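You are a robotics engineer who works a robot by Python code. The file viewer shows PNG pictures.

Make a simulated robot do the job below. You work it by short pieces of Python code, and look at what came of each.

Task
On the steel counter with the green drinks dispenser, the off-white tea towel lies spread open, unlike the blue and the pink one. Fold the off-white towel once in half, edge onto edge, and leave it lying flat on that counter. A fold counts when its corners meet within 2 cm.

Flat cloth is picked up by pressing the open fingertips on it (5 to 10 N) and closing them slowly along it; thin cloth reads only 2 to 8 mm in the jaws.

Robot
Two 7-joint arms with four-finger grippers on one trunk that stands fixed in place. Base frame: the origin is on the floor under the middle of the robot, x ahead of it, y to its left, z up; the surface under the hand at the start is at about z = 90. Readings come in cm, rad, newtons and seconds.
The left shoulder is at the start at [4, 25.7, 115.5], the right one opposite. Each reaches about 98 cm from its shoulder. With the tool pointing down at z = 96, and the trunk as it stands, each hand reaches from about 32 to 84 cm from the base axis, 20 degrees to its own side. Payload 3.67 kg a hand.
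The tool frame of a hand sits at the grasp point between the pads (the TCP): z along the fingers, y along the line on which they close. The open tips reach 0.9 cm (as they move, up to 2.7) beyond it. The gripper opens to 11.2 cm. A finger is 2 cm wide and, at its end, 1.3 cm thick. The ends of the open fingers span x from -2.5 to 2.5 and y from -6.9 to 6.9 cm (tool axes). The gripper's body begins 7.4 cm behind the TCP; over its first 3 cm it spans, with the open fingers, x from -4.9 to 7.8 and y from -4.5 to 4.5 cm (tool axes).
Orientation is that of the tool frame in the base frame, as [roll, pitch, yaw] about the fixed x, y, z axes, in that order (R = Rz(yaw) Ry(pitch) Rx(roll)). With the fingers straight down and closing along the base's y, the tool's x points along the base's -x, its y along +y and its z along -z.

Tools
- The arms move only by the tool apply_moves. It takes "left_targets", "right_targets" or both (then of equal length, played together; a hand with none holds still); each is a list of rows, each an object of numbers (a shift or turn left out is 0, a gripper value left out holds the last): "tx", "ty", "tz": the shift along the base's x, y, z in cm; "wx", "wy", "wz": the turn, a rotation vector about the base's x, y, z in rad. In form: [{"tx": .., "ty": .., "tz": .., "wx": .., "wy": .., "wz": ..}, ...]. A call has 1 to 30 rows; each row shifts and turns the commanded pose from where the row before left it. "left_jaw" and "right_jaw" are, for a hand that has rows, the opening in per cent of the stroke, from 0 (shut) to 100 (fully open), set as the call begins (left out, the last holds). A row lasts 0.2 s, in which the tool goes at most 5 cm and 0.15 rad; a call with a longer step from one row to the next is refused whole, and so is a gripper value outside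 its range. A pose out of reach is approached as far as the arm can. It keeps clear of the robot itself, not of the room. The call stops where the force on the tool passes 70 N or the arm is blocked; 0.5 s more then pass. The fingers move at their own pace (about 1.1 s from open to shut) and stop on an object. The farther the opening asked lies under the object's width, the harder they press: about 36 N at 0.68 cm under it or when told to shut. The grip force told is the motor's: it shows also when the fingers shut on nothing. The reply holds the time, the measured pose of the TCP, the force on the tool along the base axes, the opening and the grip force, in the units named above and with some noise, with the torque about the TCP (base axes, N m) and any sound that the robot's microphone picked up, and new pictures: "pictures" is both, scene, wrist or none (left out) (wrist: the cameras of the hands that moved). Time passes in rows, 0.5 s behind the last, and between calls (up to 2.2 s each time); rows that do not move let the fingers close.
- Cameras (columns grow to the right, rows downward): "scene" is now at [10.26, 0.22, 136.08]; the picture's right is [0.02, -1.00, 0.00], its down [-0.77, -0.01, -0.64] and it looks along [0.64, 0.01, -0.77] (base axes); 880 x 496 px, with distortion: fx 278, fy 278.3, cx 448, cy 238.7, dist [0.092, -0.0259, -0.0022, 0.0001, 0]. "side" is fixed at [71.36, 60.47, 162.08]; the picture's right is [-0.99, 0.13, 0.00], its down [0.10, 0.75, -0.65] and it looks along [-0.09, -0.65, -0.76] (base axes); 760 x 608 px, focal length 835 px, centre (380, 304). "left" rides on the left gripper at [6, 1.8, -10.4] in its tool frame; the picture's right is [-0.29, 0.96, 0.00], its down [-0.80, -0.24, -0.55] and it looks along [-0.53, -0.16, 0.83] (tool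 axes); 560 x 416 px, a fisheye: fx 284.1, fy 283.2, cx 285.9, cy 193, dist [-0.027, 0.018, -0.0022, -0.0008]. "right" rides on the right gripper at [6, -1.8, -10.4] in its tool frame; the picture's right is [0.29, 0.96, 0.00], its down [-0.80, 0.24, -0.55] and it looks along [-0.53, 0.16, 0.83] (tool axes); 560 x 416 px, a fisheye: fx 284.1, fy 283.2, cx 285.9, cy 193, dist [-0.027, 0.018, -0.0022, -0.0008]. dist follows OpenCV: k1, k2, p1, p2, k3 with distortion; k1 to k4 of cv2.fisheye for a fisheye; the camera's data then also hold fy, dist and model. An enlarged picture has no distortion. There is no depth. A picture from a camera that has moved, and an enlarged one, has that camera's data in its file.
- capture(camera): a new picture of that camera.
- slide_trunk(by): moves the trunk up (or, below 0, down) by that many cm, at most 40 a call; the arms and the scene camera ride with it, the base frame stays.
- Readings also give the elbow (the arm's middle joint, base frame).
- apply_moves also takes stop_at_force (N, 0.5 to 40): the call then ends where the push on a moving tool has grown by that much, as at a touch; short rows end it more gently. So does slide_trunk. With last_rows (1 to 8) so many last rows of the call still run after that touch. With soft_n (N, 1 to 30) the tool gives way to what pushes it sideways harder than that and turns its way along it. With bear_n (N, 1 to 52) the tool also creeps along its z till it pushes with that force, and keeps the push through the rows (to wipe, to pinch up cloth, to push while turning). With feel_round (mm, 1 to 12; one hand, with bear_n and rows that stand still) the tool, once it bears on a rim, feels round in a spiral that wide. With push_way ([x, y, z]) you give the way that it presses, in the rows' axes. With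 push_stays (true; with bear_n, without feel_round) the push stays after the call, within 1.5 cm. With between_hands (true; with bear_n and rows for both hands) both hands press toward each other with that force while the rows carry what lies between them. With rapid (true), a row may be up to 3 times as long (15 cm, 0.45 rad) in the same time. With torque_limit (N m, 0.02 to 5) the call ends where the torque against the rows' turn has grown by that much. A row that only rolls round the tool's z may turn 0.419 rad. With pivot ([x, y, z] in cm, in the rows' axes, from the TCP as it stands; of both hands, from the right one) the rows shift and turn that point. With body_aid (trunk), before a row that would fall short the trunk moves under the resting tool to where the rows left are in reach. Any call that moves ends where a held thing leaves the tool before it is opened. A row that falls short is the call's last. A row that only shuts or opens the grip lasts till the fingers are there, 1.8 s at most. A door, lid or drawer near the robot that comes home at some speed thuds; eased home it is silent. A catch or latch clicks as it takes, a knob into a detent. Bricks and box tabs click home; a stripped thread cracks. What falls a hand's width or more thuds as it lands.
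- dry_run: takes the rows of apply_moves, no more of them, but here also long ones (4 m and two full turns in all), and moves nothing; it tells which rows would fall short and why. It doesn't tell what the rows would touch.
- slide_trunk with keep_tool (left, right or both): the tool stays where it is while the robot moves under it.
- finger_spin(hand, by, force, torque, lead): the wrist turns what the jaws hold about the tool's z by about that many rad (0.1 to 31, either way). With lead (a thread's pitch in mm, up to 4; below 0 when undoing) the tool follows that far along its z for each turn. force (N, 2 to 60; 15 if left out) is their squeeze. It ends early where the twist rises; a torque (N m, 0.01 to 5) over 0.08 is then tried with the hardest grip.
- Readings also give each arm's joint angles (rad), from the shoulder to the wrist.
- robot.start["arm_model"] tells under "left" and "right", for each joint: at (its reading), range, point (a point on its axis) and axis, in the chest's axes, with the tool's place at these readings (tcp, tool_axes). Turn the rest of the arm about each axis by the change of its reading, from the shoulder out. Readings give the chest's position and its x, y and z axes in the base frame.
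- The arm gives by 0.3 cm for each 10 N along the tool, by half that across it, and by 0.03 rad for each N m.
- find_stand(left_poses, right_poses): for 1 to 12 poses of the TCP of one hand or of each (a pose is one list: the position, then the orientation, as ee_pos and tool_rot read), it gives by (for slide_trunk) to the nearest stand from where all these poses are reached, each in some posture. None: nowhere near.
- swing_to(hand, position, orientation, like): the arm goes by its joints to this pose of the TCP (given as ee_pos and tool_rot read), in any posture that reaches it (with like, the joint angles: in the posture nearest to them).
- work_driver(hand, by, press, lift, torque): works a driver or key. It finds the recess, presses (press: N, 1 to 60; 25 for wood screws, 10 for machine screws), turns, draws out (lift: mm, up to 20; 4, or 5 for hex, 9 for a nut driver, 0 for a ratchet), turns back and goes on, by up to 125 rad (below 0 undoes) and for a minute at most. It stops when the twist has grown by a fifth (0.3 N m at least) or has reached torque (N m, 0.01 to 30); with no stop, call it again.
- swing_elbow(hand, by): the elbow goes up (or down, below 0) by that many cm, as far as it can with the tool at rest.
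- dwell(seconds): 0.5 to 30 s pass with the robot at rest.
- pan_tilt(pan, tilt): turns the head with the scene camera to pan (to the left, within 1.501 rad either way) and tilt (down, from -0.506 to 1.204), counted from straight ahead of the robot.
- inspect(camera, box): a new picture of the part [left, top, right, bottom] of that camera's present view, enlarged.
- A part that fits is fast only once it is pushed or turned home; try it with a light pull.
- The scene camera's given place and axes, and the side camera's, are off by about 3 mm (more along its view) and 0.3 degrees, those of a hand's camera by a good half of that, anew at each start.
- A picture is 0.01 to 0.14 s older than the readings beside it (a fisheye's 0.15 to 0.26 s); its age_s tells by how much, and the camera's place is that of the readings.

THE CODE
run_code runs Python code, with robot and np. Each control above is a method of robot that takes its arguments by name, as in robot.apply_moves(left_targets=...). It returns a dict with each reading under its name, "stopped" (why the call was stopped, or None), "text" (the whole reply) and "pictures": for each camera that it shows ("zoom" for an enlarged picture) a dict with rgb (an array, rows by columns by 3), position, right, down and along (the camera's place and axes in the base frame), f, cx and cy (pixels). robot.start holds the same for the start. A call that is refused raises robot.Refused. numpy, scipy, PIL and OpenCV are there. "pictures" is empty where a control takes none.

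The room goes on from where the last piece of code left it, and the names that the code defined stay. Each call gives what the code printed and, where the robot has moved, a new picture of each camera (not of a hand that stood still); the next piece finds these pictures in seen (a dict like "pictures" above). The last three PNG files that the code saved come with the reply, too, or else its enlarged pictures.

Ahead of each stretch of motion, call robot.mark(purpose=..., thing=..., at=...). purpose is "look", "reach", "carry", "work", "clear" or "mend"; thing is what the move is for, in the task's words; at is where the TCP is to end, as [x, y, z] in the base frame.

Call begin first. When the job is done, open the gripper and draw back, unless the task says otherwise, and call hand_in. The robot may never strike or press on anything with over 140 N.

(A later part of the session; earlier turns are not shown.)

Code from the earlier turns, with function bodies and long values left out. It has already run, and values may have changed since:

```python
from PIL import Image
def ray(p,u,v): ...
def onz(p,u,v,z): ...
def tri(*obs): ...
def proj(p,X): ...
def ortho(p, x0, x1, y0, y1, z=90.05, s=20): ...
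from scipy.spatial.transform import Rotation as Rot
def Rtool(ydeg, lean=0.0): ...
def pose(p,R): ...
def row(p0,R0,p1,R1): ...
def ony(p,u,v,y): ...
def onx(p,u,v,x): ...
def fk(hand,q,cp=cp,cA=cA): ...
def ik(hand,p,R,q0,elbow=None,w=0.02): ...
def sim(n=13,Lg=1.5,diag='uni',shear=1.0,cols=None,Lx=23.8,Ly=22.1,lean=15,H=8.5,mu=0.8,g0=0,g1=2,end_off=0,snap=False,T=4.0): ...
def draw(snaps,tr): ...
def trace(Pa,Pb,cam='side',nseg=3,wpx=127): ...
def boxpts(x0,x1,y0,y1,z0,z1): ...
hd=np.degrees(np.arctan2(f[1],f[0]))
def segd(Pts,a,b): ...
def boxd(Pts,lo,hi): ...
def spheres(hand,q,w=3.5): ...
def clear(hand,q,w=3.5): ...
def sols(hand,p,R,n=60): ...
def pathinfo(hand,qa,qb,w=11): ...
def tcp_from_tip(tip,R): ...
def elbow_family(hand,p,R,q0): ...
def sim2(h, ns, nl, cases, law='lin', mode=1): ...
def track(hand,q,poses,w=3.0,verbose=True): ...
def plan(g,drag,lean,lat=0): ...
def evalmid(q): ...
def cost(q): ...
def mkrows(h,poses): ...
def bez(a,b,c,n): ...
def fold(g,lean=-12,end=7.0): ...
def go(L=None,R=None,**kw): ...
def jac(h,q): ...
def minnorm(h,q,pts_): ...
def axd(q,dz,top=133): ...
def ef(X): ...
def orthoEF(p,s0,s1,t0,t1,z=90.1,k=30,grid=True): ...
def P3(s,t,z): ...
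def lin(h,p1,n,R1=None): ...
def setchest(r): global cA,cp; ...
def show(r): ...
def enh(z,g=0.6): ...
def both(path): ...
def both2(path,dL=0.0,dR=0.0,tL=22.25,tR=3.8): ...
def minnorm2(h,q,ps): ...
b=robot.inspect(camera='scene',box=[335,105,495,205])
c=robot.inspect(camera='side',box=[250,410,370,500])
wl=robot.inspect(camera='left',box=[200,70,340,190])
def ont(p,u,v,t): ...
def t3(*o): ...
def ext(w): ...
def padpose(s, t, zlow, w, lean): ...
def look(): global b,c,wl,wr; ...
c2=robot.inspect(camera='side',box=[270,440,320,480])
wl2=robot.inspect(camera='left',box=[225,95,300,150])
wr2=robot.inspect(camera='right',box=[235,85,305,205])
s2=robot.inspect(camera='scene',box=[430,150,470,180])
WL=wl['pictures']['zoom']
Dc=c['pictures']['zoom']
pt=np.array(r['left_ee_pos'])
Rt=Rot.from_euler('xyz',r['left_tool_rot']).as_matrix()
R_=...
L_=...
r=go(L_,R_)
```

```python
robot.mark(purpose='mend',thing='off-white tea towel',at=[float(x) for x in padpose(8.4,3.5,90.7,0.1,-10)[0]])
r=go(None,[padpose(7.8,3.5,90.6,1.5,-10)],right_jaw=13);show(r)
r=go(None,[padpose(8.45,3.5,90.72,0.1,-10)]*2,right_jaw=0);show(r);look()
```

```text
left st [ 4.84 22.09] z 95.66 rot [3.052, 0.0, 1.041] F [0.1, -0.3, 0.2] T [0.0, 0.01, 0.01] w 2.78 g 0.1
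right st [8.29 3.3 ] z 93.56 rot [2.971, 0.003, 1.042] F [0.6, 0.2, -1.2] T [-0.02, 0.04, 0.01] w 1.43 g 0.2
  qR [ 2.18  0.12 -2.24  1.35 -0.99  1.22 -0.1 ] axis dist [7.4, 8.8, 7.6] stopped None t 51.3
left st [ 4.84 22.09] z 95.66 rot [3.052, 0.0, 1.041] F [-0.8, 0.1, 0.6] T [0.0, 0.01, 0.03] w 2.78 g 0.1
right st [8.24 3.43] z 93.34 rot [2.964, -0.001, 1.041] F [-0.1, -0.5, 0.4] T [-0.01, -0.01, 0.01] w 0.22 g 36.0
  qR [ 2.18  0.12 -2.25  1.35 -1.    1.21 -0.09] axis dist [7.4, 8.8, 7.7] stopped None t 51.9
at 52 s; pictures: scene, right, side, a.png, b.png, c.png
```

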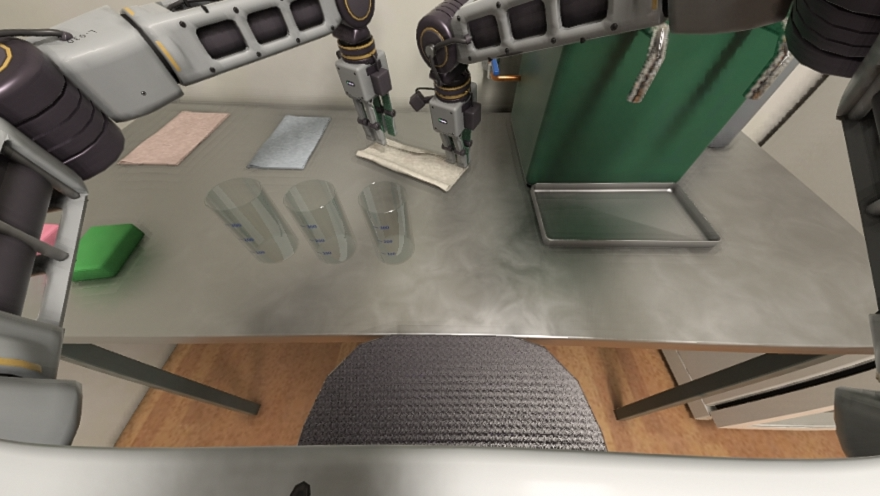

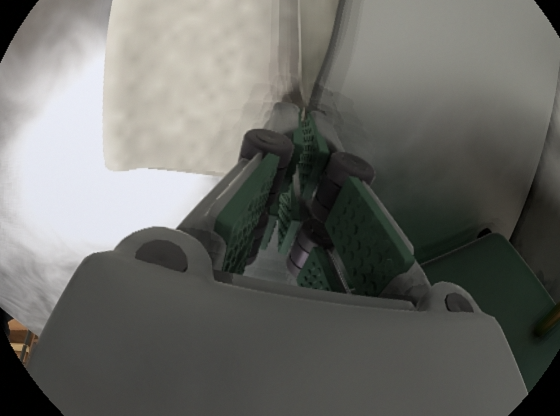

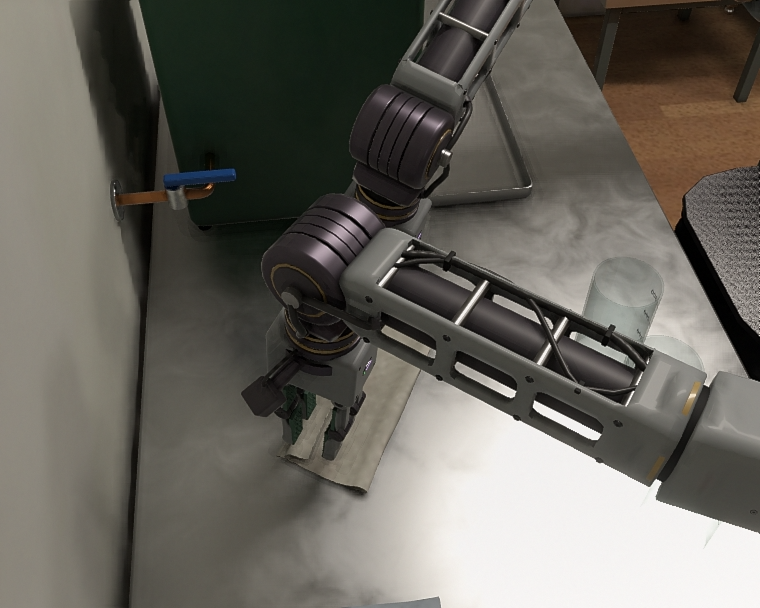

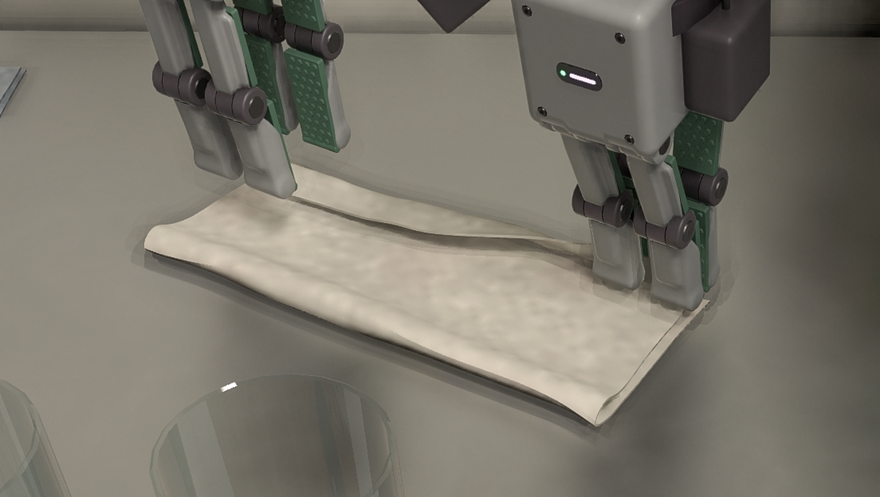

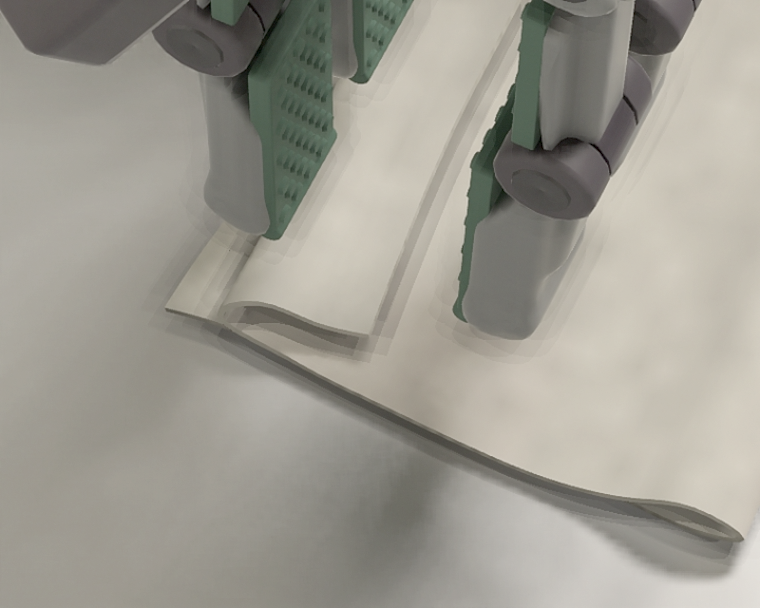

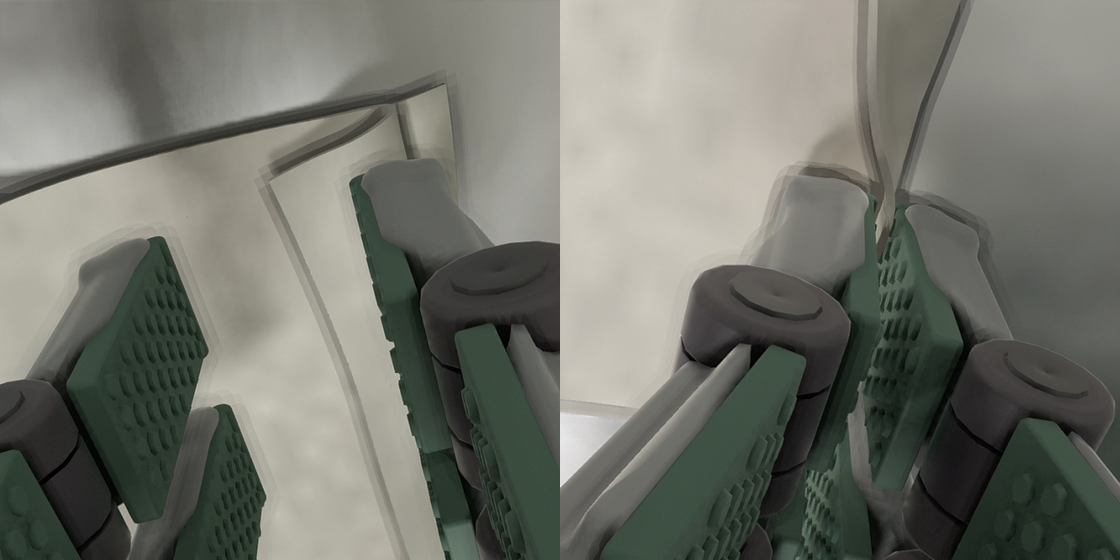

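```python
s2=robot.inspect(camera='scene',box=[425,145,475,178]);wr2=robot.inspect(camera='right',box=[270,50,345,150]);s3=robot.inspect(camera='scene',box=[375,132,445,167])
Image.fromarray(enh(s2,.8)).save('a.png');Image.fromarray(enh(wr2,.7)).save('b.png');Image.fromarray(enh(s3,1.0)).save('c.png')
```

```text
at 52 s; pictures: a.png, b.png, c.png
```

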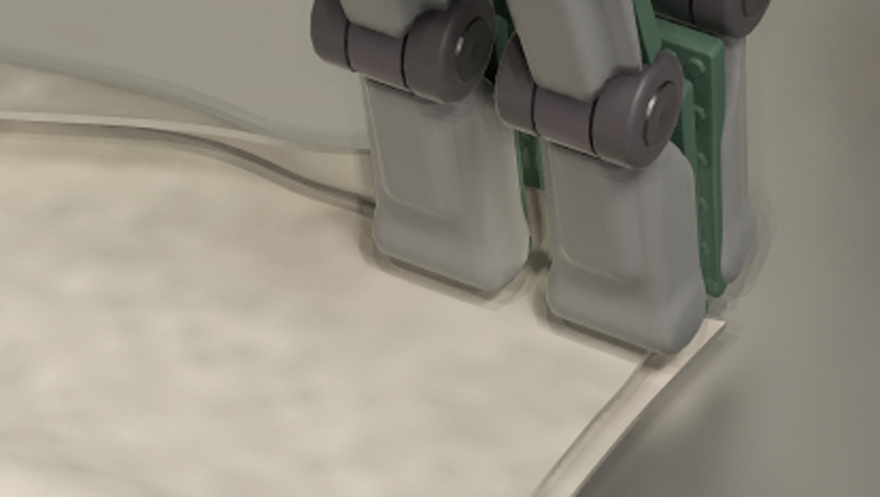

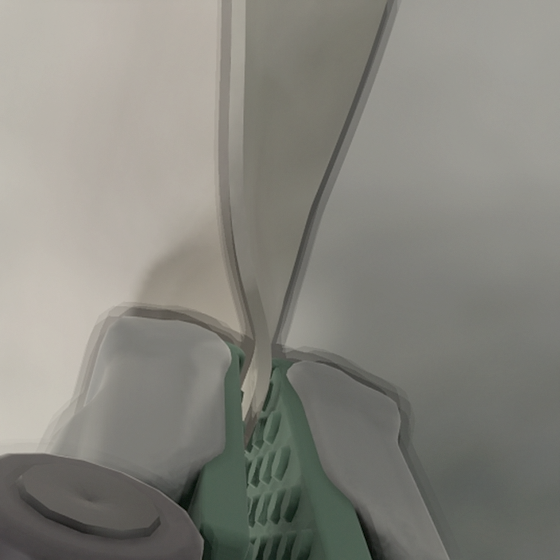

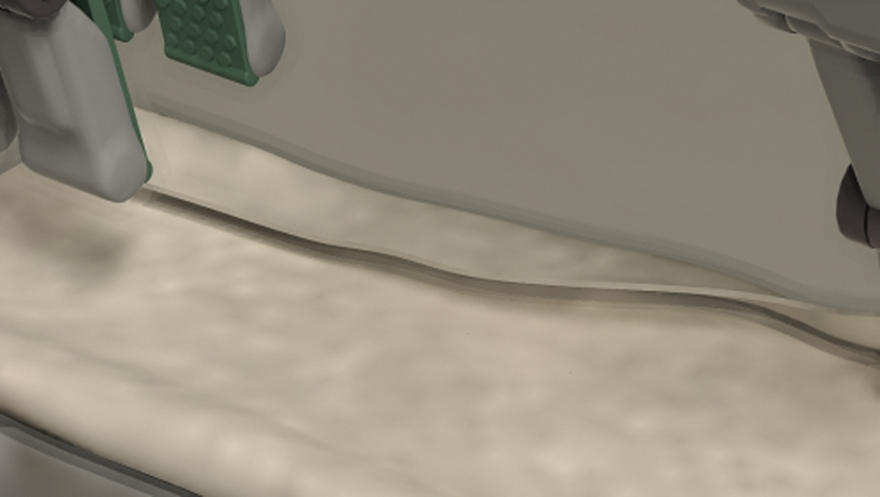

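```python
def curve3(pa,ptsa,pb,ptsb):
    ptsb=np.array(ptsb,float);dense=[ptsb[i]+(ptsb[i+1]-ptsb[i])*u for i in range(len(ptsb)-1) for u in np.linspace(0,1,25)]
    for a in ptsa:
        best=min((tri((pa,*a),(pb,*bb)) for bb in dense),key=lambda x:x[1][0]);print(a,np.r_[ef(best[0]),best[0][2]],best[1])
curve3(s3['pictures']['zoom'],[(150,188),(240,218),(330,245),(400,258)],wl['pictures']['zoom'],[(272,182),(303,270),(345,390),(398,560)])
robot.mark(purpose='mend',thing='off-white tea towel',at=[float(x) for x in padpose(8.1,3.4,93.6,0.1,-10)[0]])
r=go(None,[padpose(8.45,3.5,91.4,0.1,-10),padpose(8.4,3.45,92.2,0.1,-10),padpose(8.3,3.4,93.0,0.1,-10),padpose(8.1,3.4,93.6,0.1,-10)]);show(r);look()
```

```text
(150, 188) [ 5.65 21.9  90.6 ] [0.01, 0.01]
(240, 218) [ 5.69 19.69 90.66] [0.02, 0.02]
(330, 245) [ 5.69 17.5  90.82] [0.02, 0.02]
(400, 258) [ 5.71 15.88 91.05] [0.01, 0.01]
left st [ 4.82 22.1 ] z 95.67 rot [3.052, 0.0, 1.041] F [0.2, -1.0, 0.1] T [-0.02, -0.01, 0.0] w 2.78 g 0.0
right st [7.99 3.5 ] z 96.12 rot [2.964, -0.001, 1.041] F [-0.7, 0.2, 0.1] T [0.0, 0.02, 0.02] w 0.22 g 36.1
  qR [ 2.21  0.13 -2.22  1.34 -0.99  1.26 -0.11] axis dist [7.8, 10.1, 8.0] stopped None t 53.4
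at 54 s; pictures: scene, right, side, a.png, b.png, c.png
```

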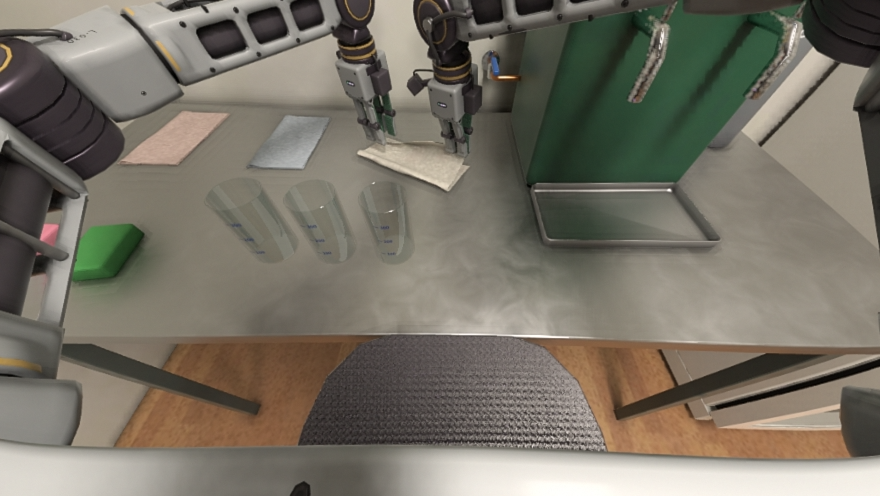

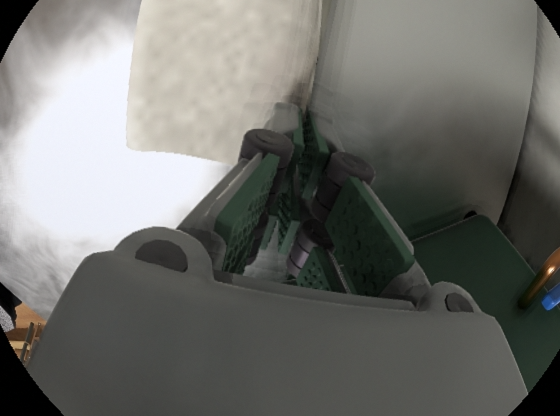

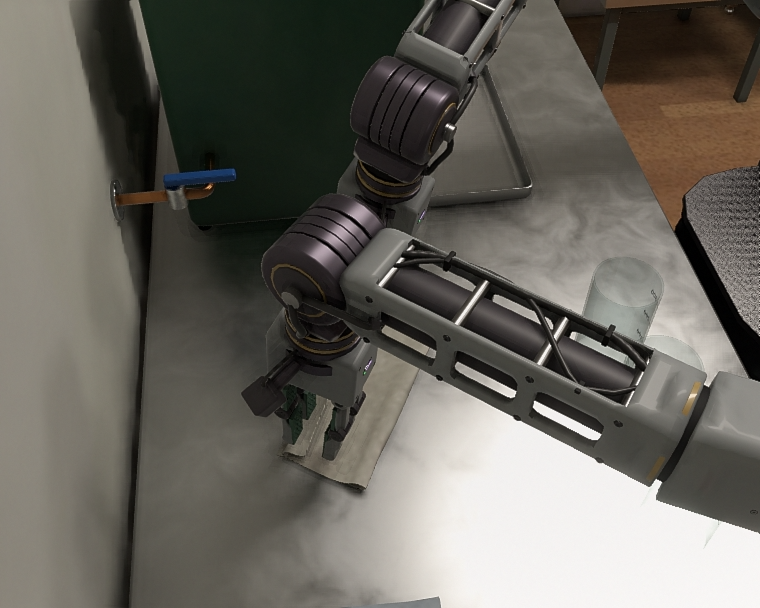

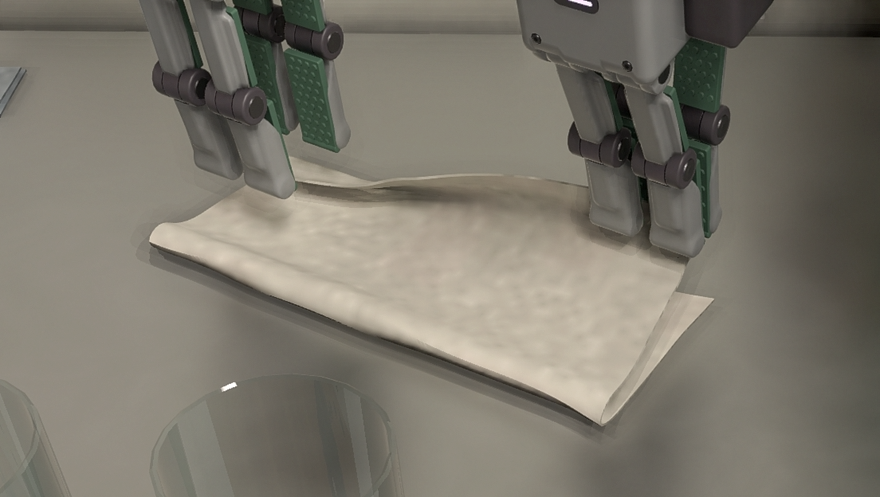

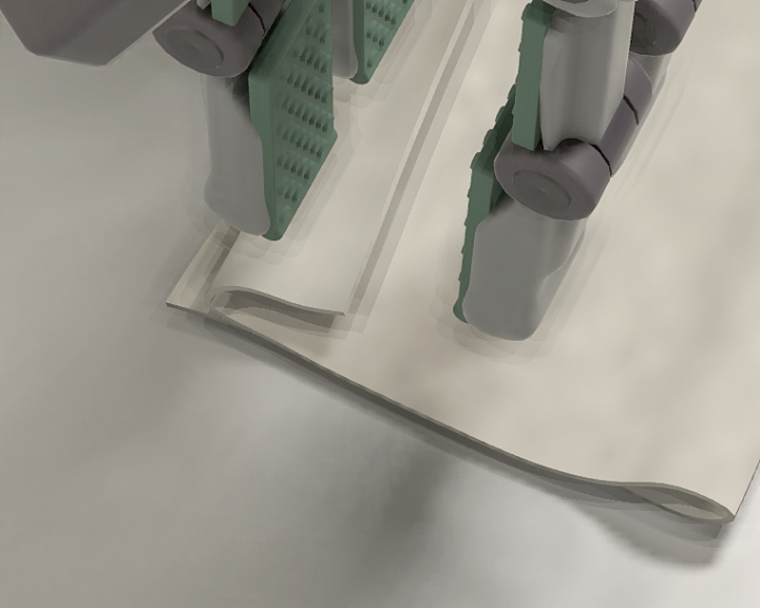

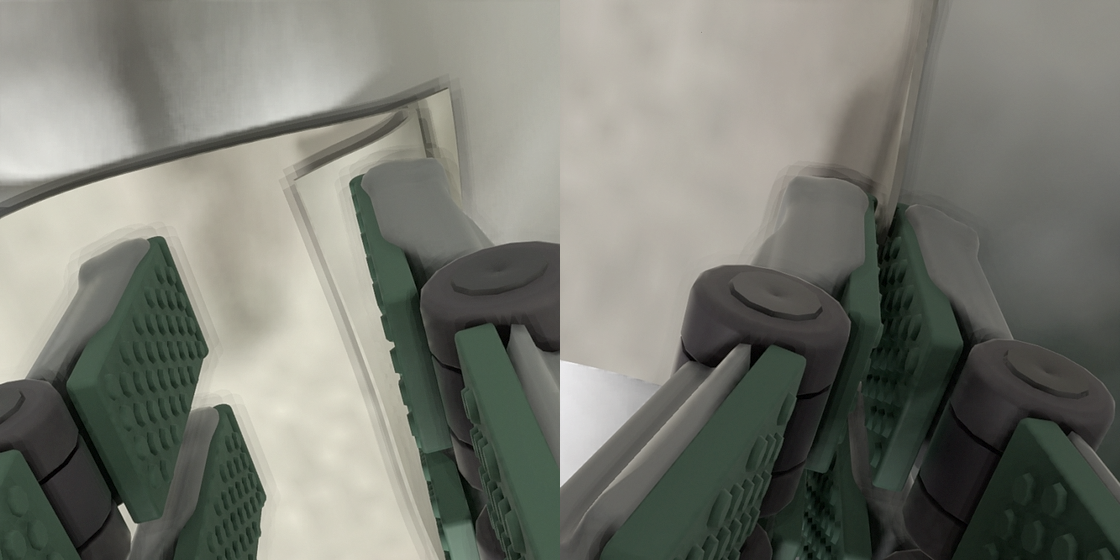

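```python
robot.mark(purpose='mend',thing='off-white tea towel',at=[float(x) for x in padpose(6.8,21.9,90.58,3.0,-7)[0]])
L_=[padpose(4.4,22,92.7,4.4,-6),padpose(5.1,21.9,91.9,4.4,-7),padpose(5.3,21.9,91.0,4.4,-7),padpose(5.5,21.9,90.62,4.4,-7),padpose(6.15,21.9,90.6,4.4,-7)]
r=go(L_,None,left_jaw=40);show(r)
r=go([padpose(7.2,21.9,90.6,2.4,-7)]*1,None,left_jaw=22);show(r);look()
```

```text
left st [ 8.09 21.83] z 93.62 rot [3.019, 0.001, 1.041] F [0.3, 0.4, -0.3] T [0.01, 0.0, -0.06] w 4.51 g 0.0
right st [8.02 3.49] z 96.08 rot [2.964, -0.001, 1.041] F [-0.2, 0.8, -0.5] T [-0.01, -0.03, -0.01] w 0.22 g 35.8
  qR [ 2.21  0.13 -2.22  1.34 -0.99  1.26 -0.11] axis dist [7.7, 10.1, 7.9] stopped None t 54.9
left st [ 8.27 21.92] z 93.42 rot [3.019, 0.001, 1.041] F [1.0, -0.2, -0.2] T [0.01, 0.0, -0.01] w 2.44 g 0.0
right st [8.   3.51] z 96.08 rot [2.964, -0.001, 1.041] F [0.0, 0.6, -0.6] T [-0.01, 0.03, 0.01] w 0.22 g 36.2
  qR [ 2.21  0.13 -2.22  1.34 -0.99  1.26 -0.11] axis dist [7.7, 10.1, 7.9] stopped None t 55.7
at 56 s; pictures: scene, left, side, a.png, b.png, c.png
```

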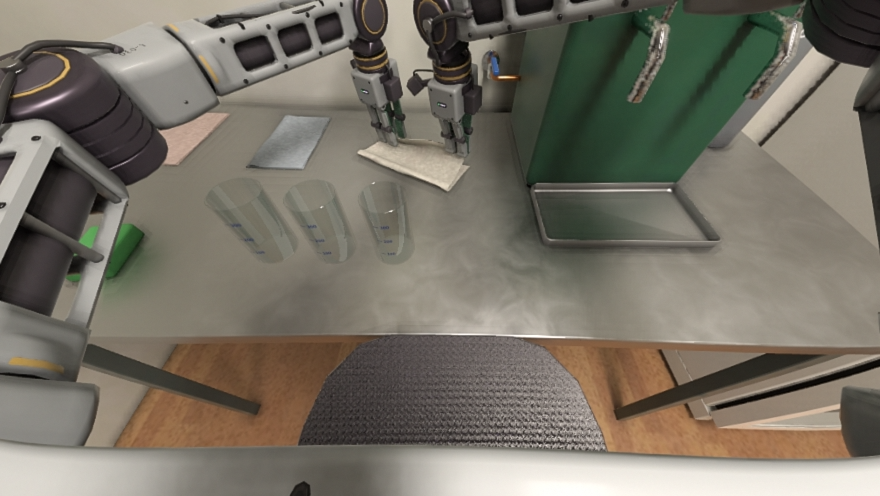

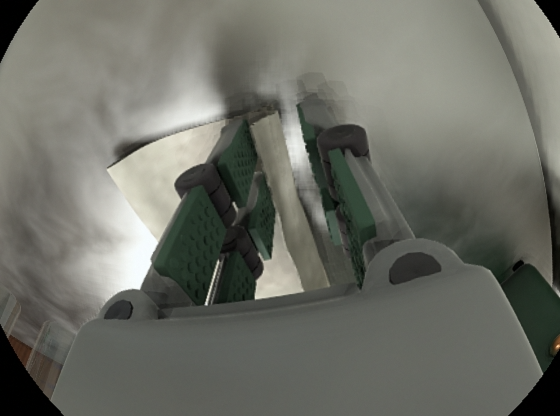

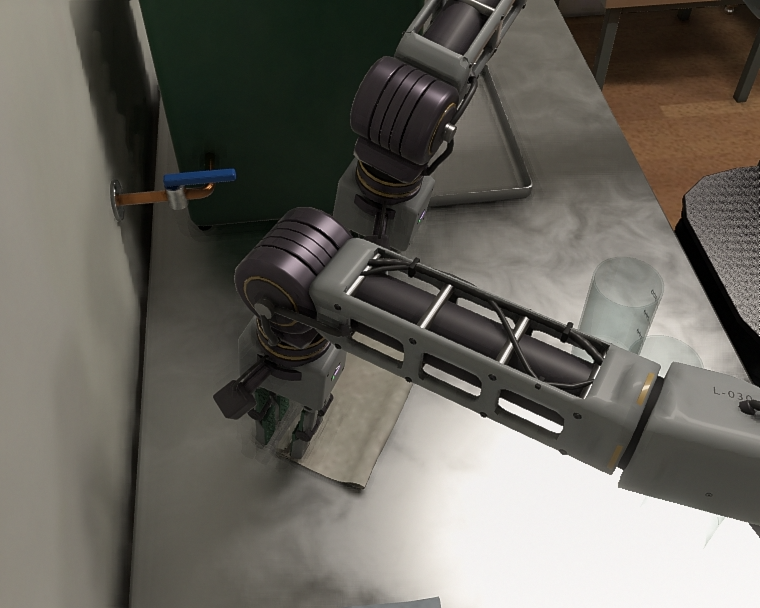

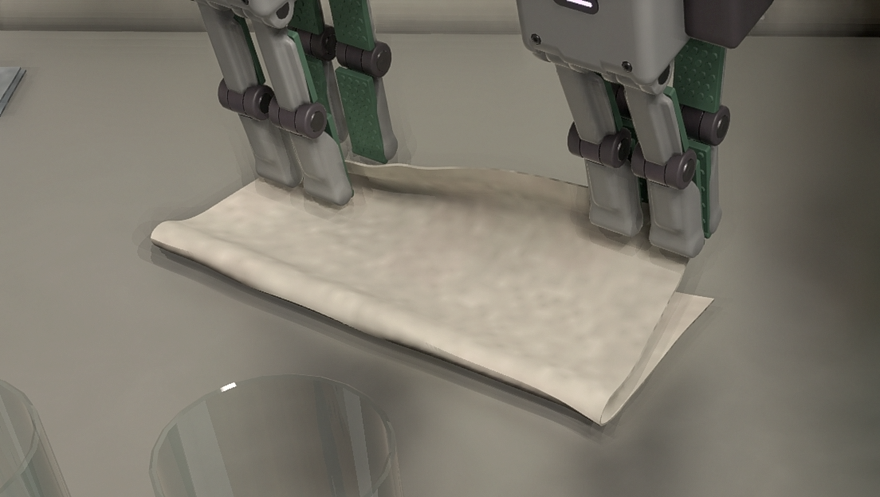

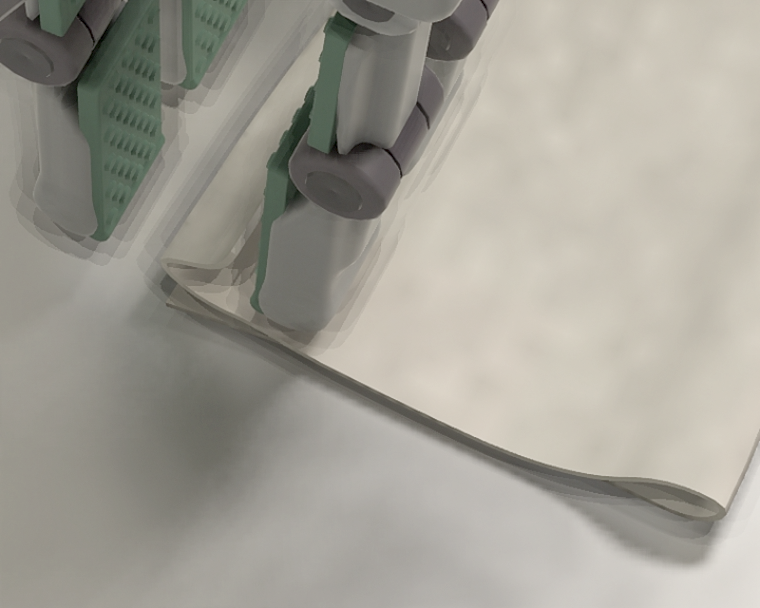

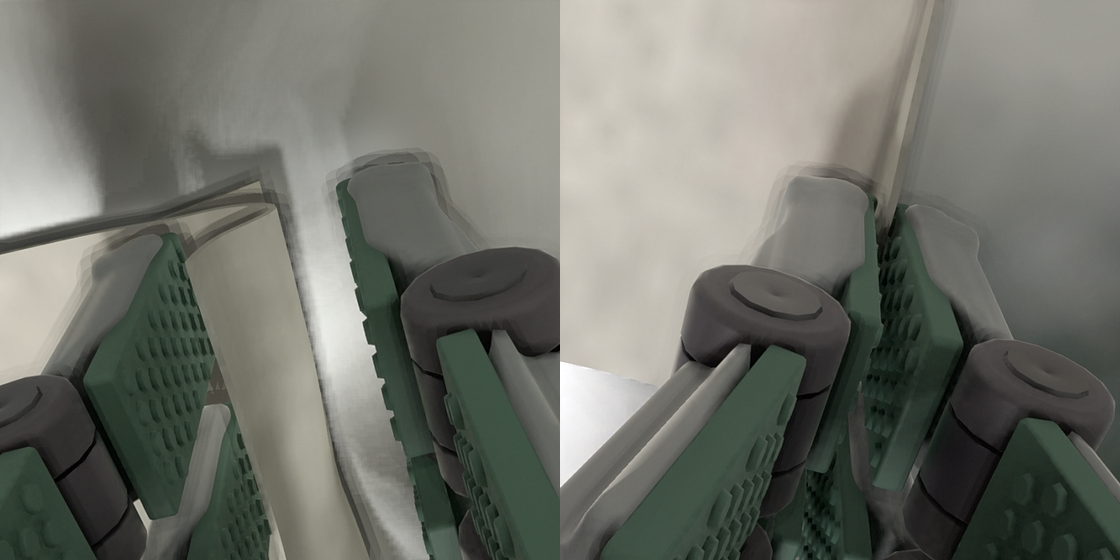

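```python
robot.mark(purpose='mend',thing='off-white tea towel',at=[float(x) for x in padpose(8.9,21.9,90.7,2.4,-7)[0]])
r=go([padpose(s,21.9,z,2.4,-7) for s,z in ((7.8,90.62),(8.4,90.65),(8.9,90.7))],None);show(r);look()
```

```text
left st [ 9.97 21.84] z 93.47 rot [3.019, 0.002, 1.041] F [-0.5, 0.1, 0.3] T [-0.06, 0.02, 0.04] w 2.44 g 0.0
right st [7.99 3.49] z 96.08 rot [2.964, -0.001, 1.041] F [0.1, -0.1, 0.0] T [0.02, 0.0, -0.01] w 0.22 g 35.8
  qR [ 2.21  0.13 -2.22  1.34 -0.99  1.26 -0.11] axis dist [7.7, 10.1, 7.9] stopped None t 56.9
at 57 s; pictures: scene, left, side, a.png, b.png, c.png
```

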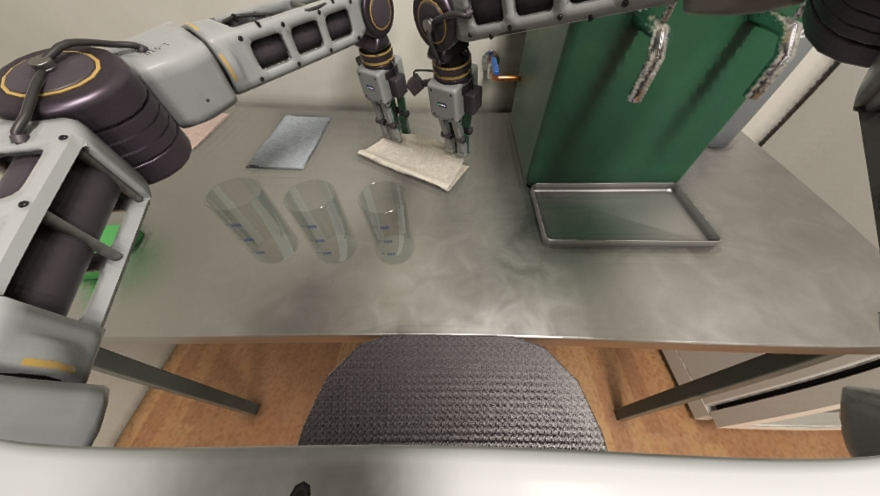

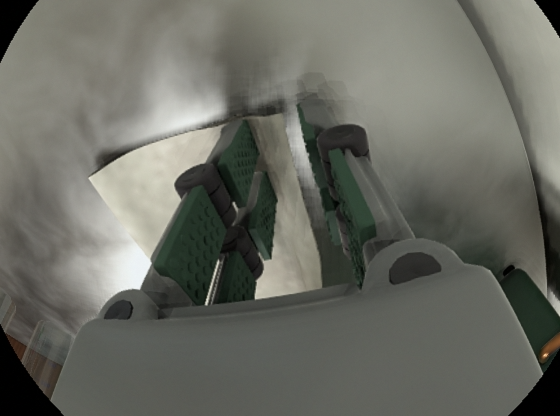

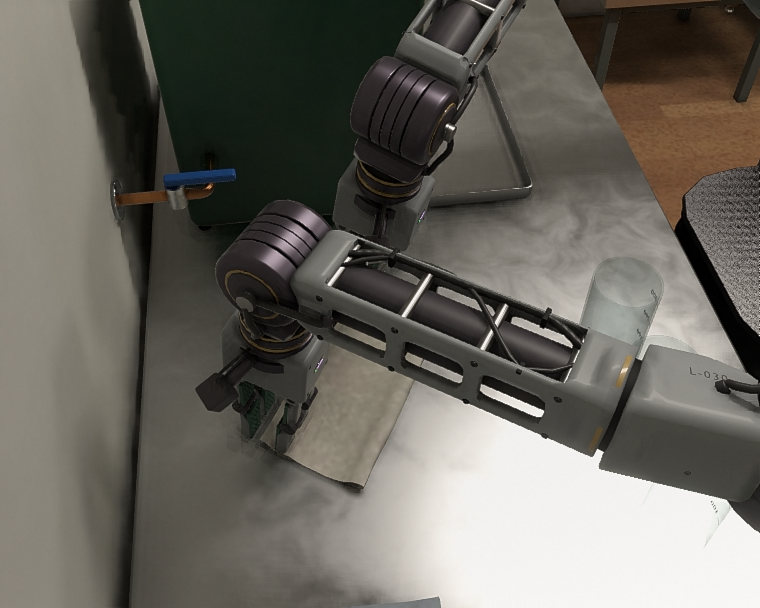

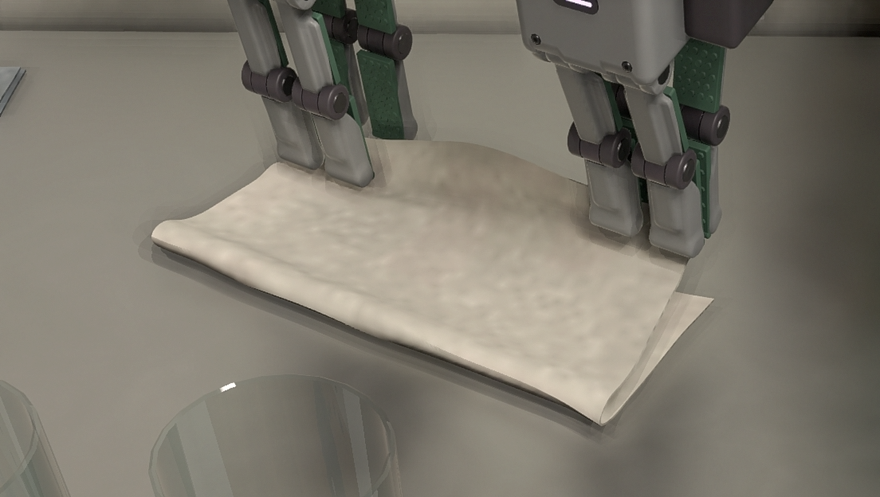

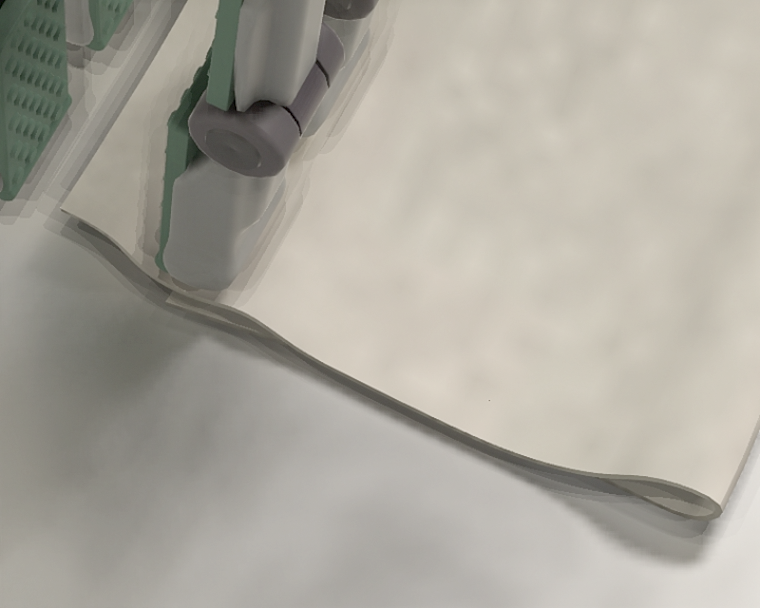

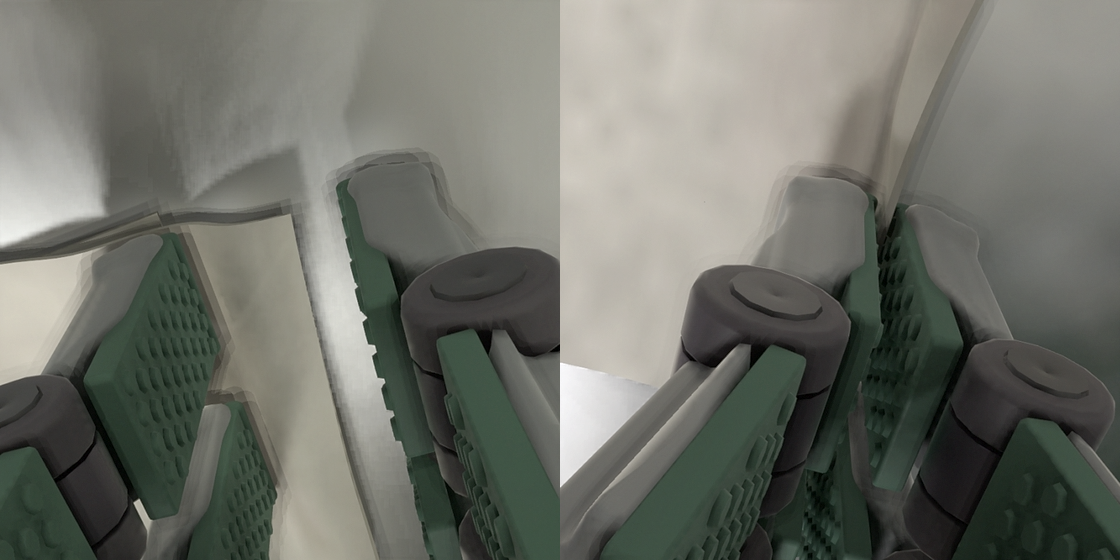

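```python
WL=wl['pictures']['zoom'];Dc=c['pictures']['zoom'];Sb=b['pictures']['zoom']
print('corner',t3((WL,290,214),(Dc,62,210)),'F',t3((WL,158,214),(Dc,167,303)),'lead pad',t3((WL,340,182),(Dc,8,199)),'near pad',t3((WL,172,234),(Dc,160,272)))
curve3(Sb,[(385,140),(420,141)],WL,[(290,214),(322,390),(372,560)])
print('crease L',ef(onz(Dc,722,514,90.3)),'crease R',ef(onz(Sb,603,426,90.2)),'R',ef(onz(Sb,714,298,90.1)))
```

```text
corner (array([10.86, 24.32, 91.27]), [0.2, 0.2]) F (array([ 8.95, 24.69, 90.31]), [0.2, 0.2]) lead pad (array([11.68, 24.52, 91.33]), [0.2, 0.2]) near pad (array([ 9.1 , 24.5 , 90.87]), [0.22, 0.22])
(385, 140) [10.36 19.94 91.67] [0.01, 0.01]
(420, 141) [10.45 18.03 92.03] [0.18, 0.18]
crease L [-0.36 24.92] crease R [-0.71  0.67] R [9.44 1.  ]
at 57 s; pictures: none, as the robot has not moved
```

```python
robot.mark(purpose='mend',thing='off-white tea towel',at=[float(x) for x in padpose(9.25,21.9,90.65,0.1,3)[0]])
r=go([padpose(8.9,21.9,90.62,2.4,-2),padpose(8.85,21.9,90.52,2.4,4),padpose(8.4,21.9,90.52,2.4,4)],None);show(r)
r=go([padpose(8.65,21.9,90.56,1.3,4)],None,left_jaw=12);show(r)
c=robot.inspect(camera='side',box=[245,415,325,475]);wl=robot.inspect(camera='left',box=[220,70,340,190])
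Image.fromarray(enh(c,.6)).save('b.png');Image.fromarray(enh(wl,.8)).save('c.png')
```

```text
left st [ 9.81 21.89] z 93.07 rot [-3.072, 0.003, 1.048] F [0.5, 0.4, 0.2] T [-0.02, 0.01, 0.0] w 2.44 g 0.0
right st [7.97 3.5 ] z 96.12 rot [2.964, -0.001, 1.041] F [-0.2, 0.1, 0.0] T [0.0, 0.06, -0.02] w 0.22 g 36.2
  qR [ 2.21  0.13 -2.22  1.34 -0.99  1.26 -0.1 ] axis dist [7.8, 10.1, 8.0] stopped None t 58.1
left st [ 9.58 21.96] z 92.98 rot [-3.07, 0.003, 1.046] F [-0.5, 0.0, 0.0] T [0.01, 0.03, 0.05] w 1.3 g 0.1
right st [8.01 3.48] z 96.08 rot [2.964, -0.001, 1.041] F [0.2, -0.4, 0.9] T [-0.01, 0.02, 0.01] w 0.22 g 35.9
  qR [ 2.21  0.13 -2.22  1.34 -0.99  1.26 -0.11] axis dist [7.7, 10.1, 7.9] stopped None t 59.5
at 60 s; pictures: scene, left, side, b.png, c.png
```

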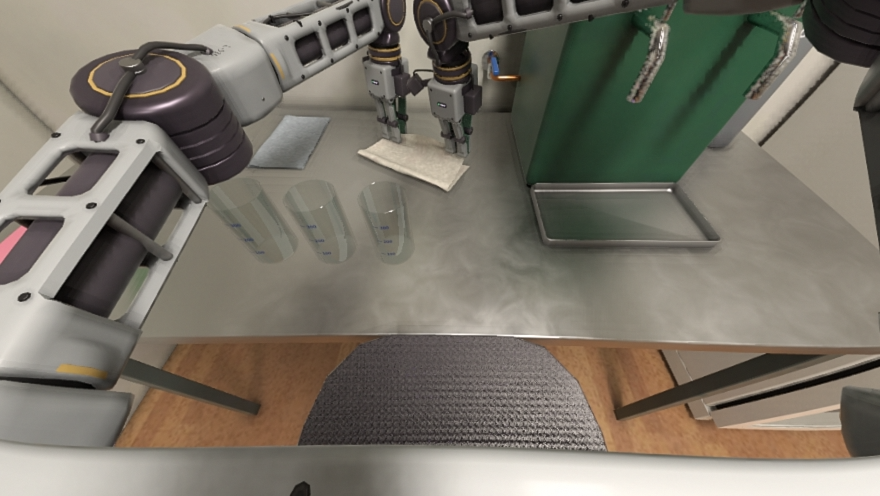

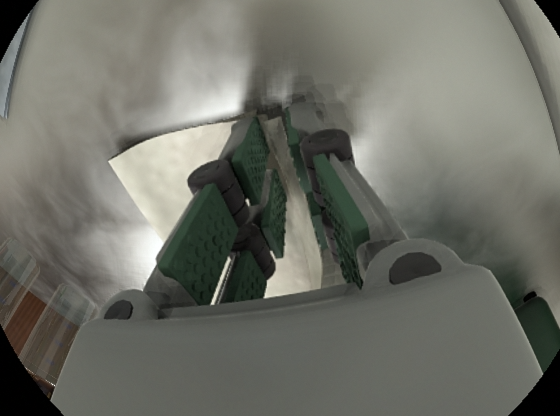

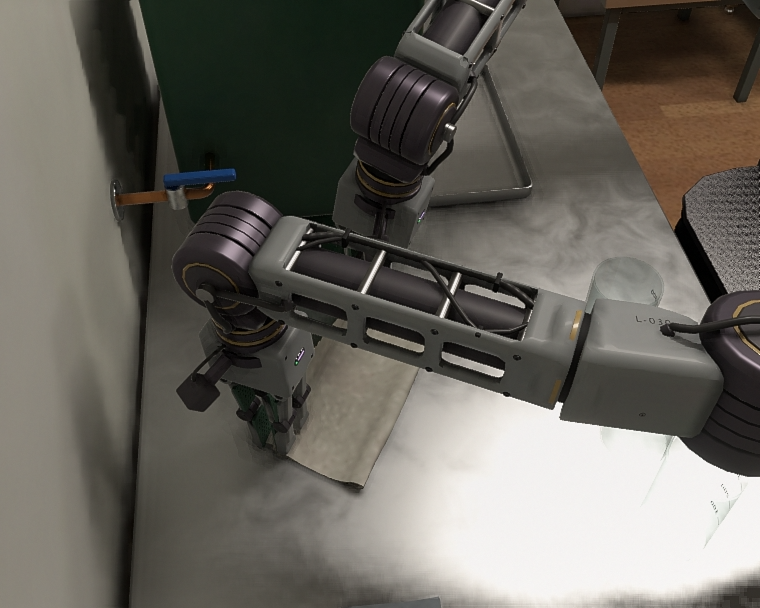

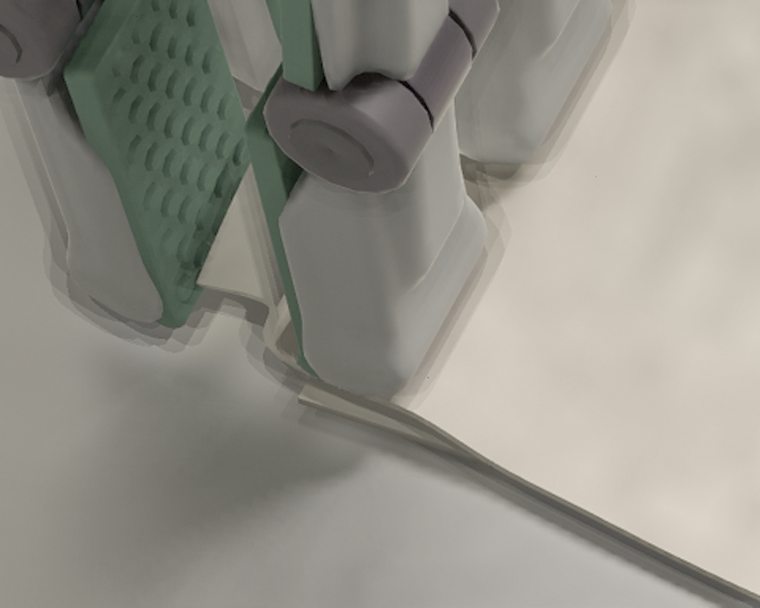

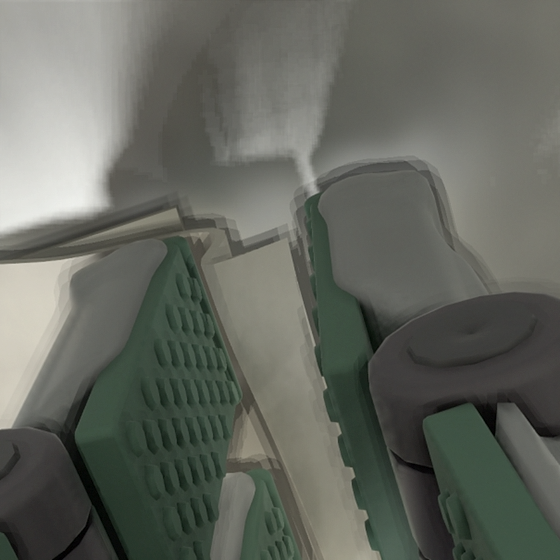

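```python
r=go([padpose(9.3,21.9,90.8,0.1,3),padpose(9.3,21.9,91.0,0.1,2)],None,left_jaw=0);show(r)
c=robot.inspect(camera='side',box=[245,415,325,475]);wl=robot.inspect(camera='left',box=[220,70,340,190])
Image.fromarray(enh(c,.6)).save('b.png');Image.fromarray(enh(wl,.8)).save('c.png')
```

```text
left st [ 9.55 21.83] z 93.37 rot [-3.105, -0.001, 1.046] F [-0.6, -0.4, 0.4] T [-0.01, 0.04, -0.01] w 0.64 g 14.8
right st [7.97 3.49] z 96.1 rot [2.964, -0.001, 1.041] F [-0.3, 0.2, 0.0] T [0.0, -0.02, -0.03] w 0.22 g 35.5
  qR [ 2.21  0.13 -2.22  1.34 -0.99  1.26 -0.11] axis dist [7.7, 10.1, 8.0] stopped None t 60.3
at 61 s; pictures: scene, left, side, b.png, c.png
```

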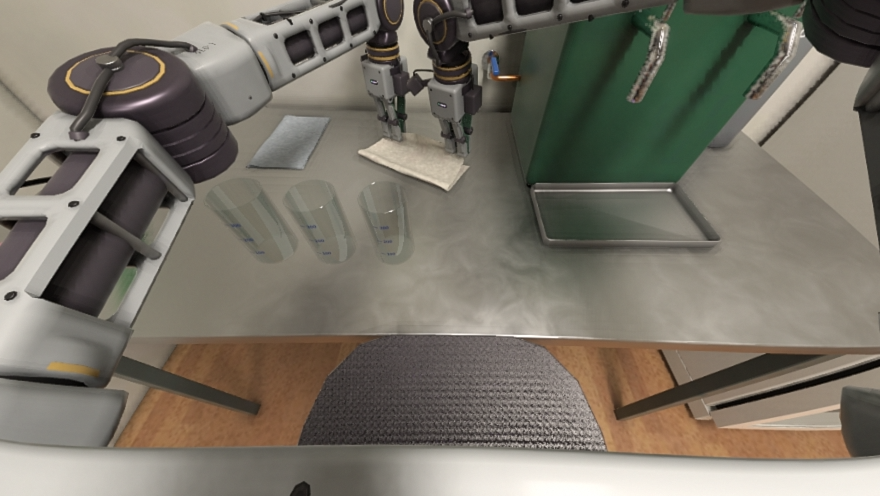

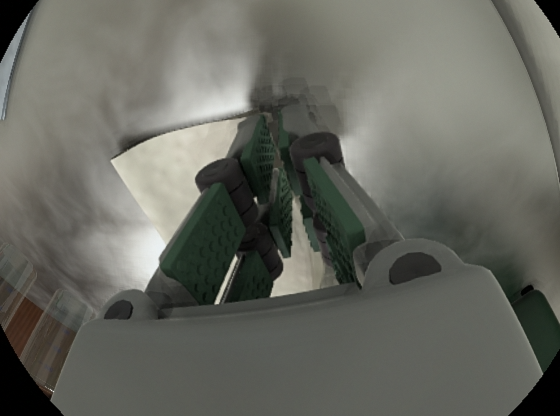

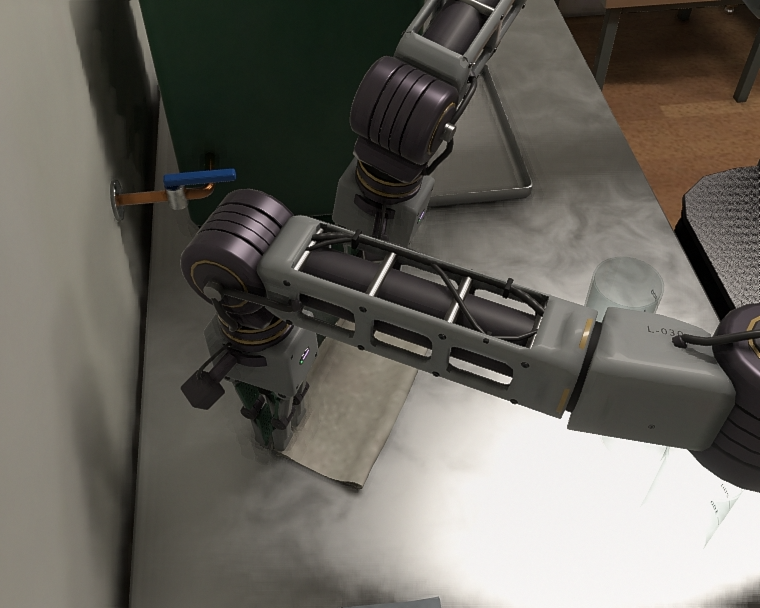

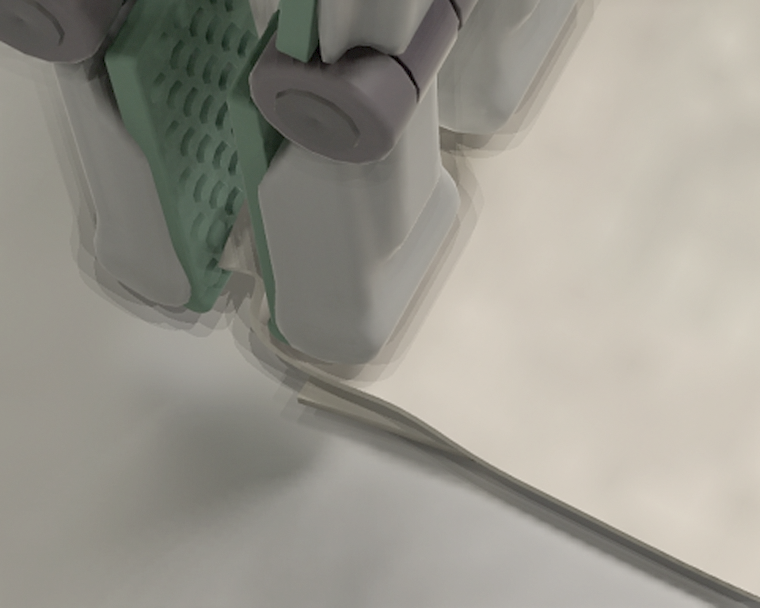

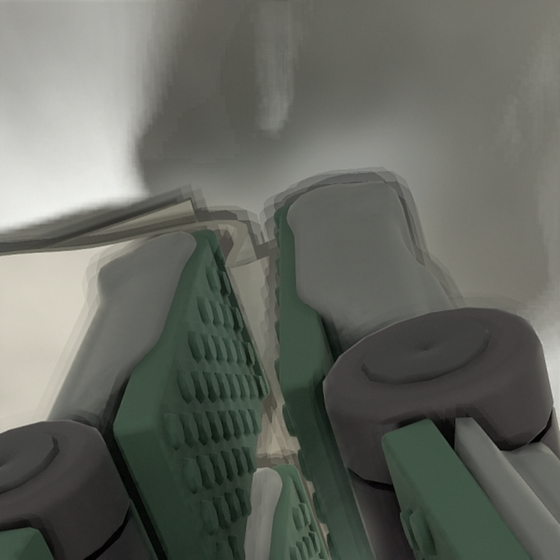

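```python
def tipp(s,t,h,lean):
    R=Rtool(hd,lean);return P3(s,t,90.2+h)-R[:,2]*2.4,R
pathL=[(9.2,2.3,0),(8.6,4.2,-2),(7.6,6.1,-3),(6.2,7.8,-4),(4.4,9.1,-4),(2.3,10.0,-3),(0,10.4,-2),(-2.2,10.4,-1),(-4.0,10.1,0),(-5.2,9.6,0),(-5.6,9.0,0),(-5.3,8.5,0),(-4.5,8.3,0),(-3.4,8.3,0)]
pathR=[(8.3,3.9,-10),(8.0,5.0,-10),(7.3,6.4,-9),(6.1,7.9,-8),(4.4,9.2,-6),(2.3,10.1,-4),(0,10.5,-2),(-2.2,10.5,-1),(-4.0,10.2,0),(-5.2,9.7,0),(-5.6,9.15,0),(-5.3,8.7,0),(-4.5,8.55,0),(-3.4,8.55,0)]
L_=[tipp(s,21.9+0.3*min(1,i/6),h,l) for i,(s,h,l) in enumerate(pathL)];R_=[tipp(s,3.45,h,l) for s,h,l in pathR]
robot.mark(purpose='mend',thing='off-white tea towel',at=[float(x) for x in L_[-1][0]])
r=go(L_,R_);show(r)
b=robot.inspect(camera='scene',box=[330,100,510,215]);c=robot.inspect(camera='side',box=[260,400,420,520])
Image.fromarray(enh(b,.9)).save('a.png');Image.fromarray(enh(c,.6)).save('b.png')
```

```text
left st [-3.27 22.32] z 100.89 rot [-3.139, 0.002, 1.044] F [0.3, 0.1, -0.3] T [0.01, -0.02, 0.01] w 0.64 g 14.5
right st [-3.12  3.31] z 101.14 rot [-3.141, -0.001, 1.044] F [0.5, 0.4, -0.8] T [-0.02, -0.04, 0.02] w 0.22 g 35.0
  qR [ 2.28  0.15 -2.08  1.46 -0.81  1.35 -0.01] axis dist [11.2, 14.7, 13.0] stopped None t 64.7
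at 65 s; pictures: scene, right, left, side, a.png, b.png
```

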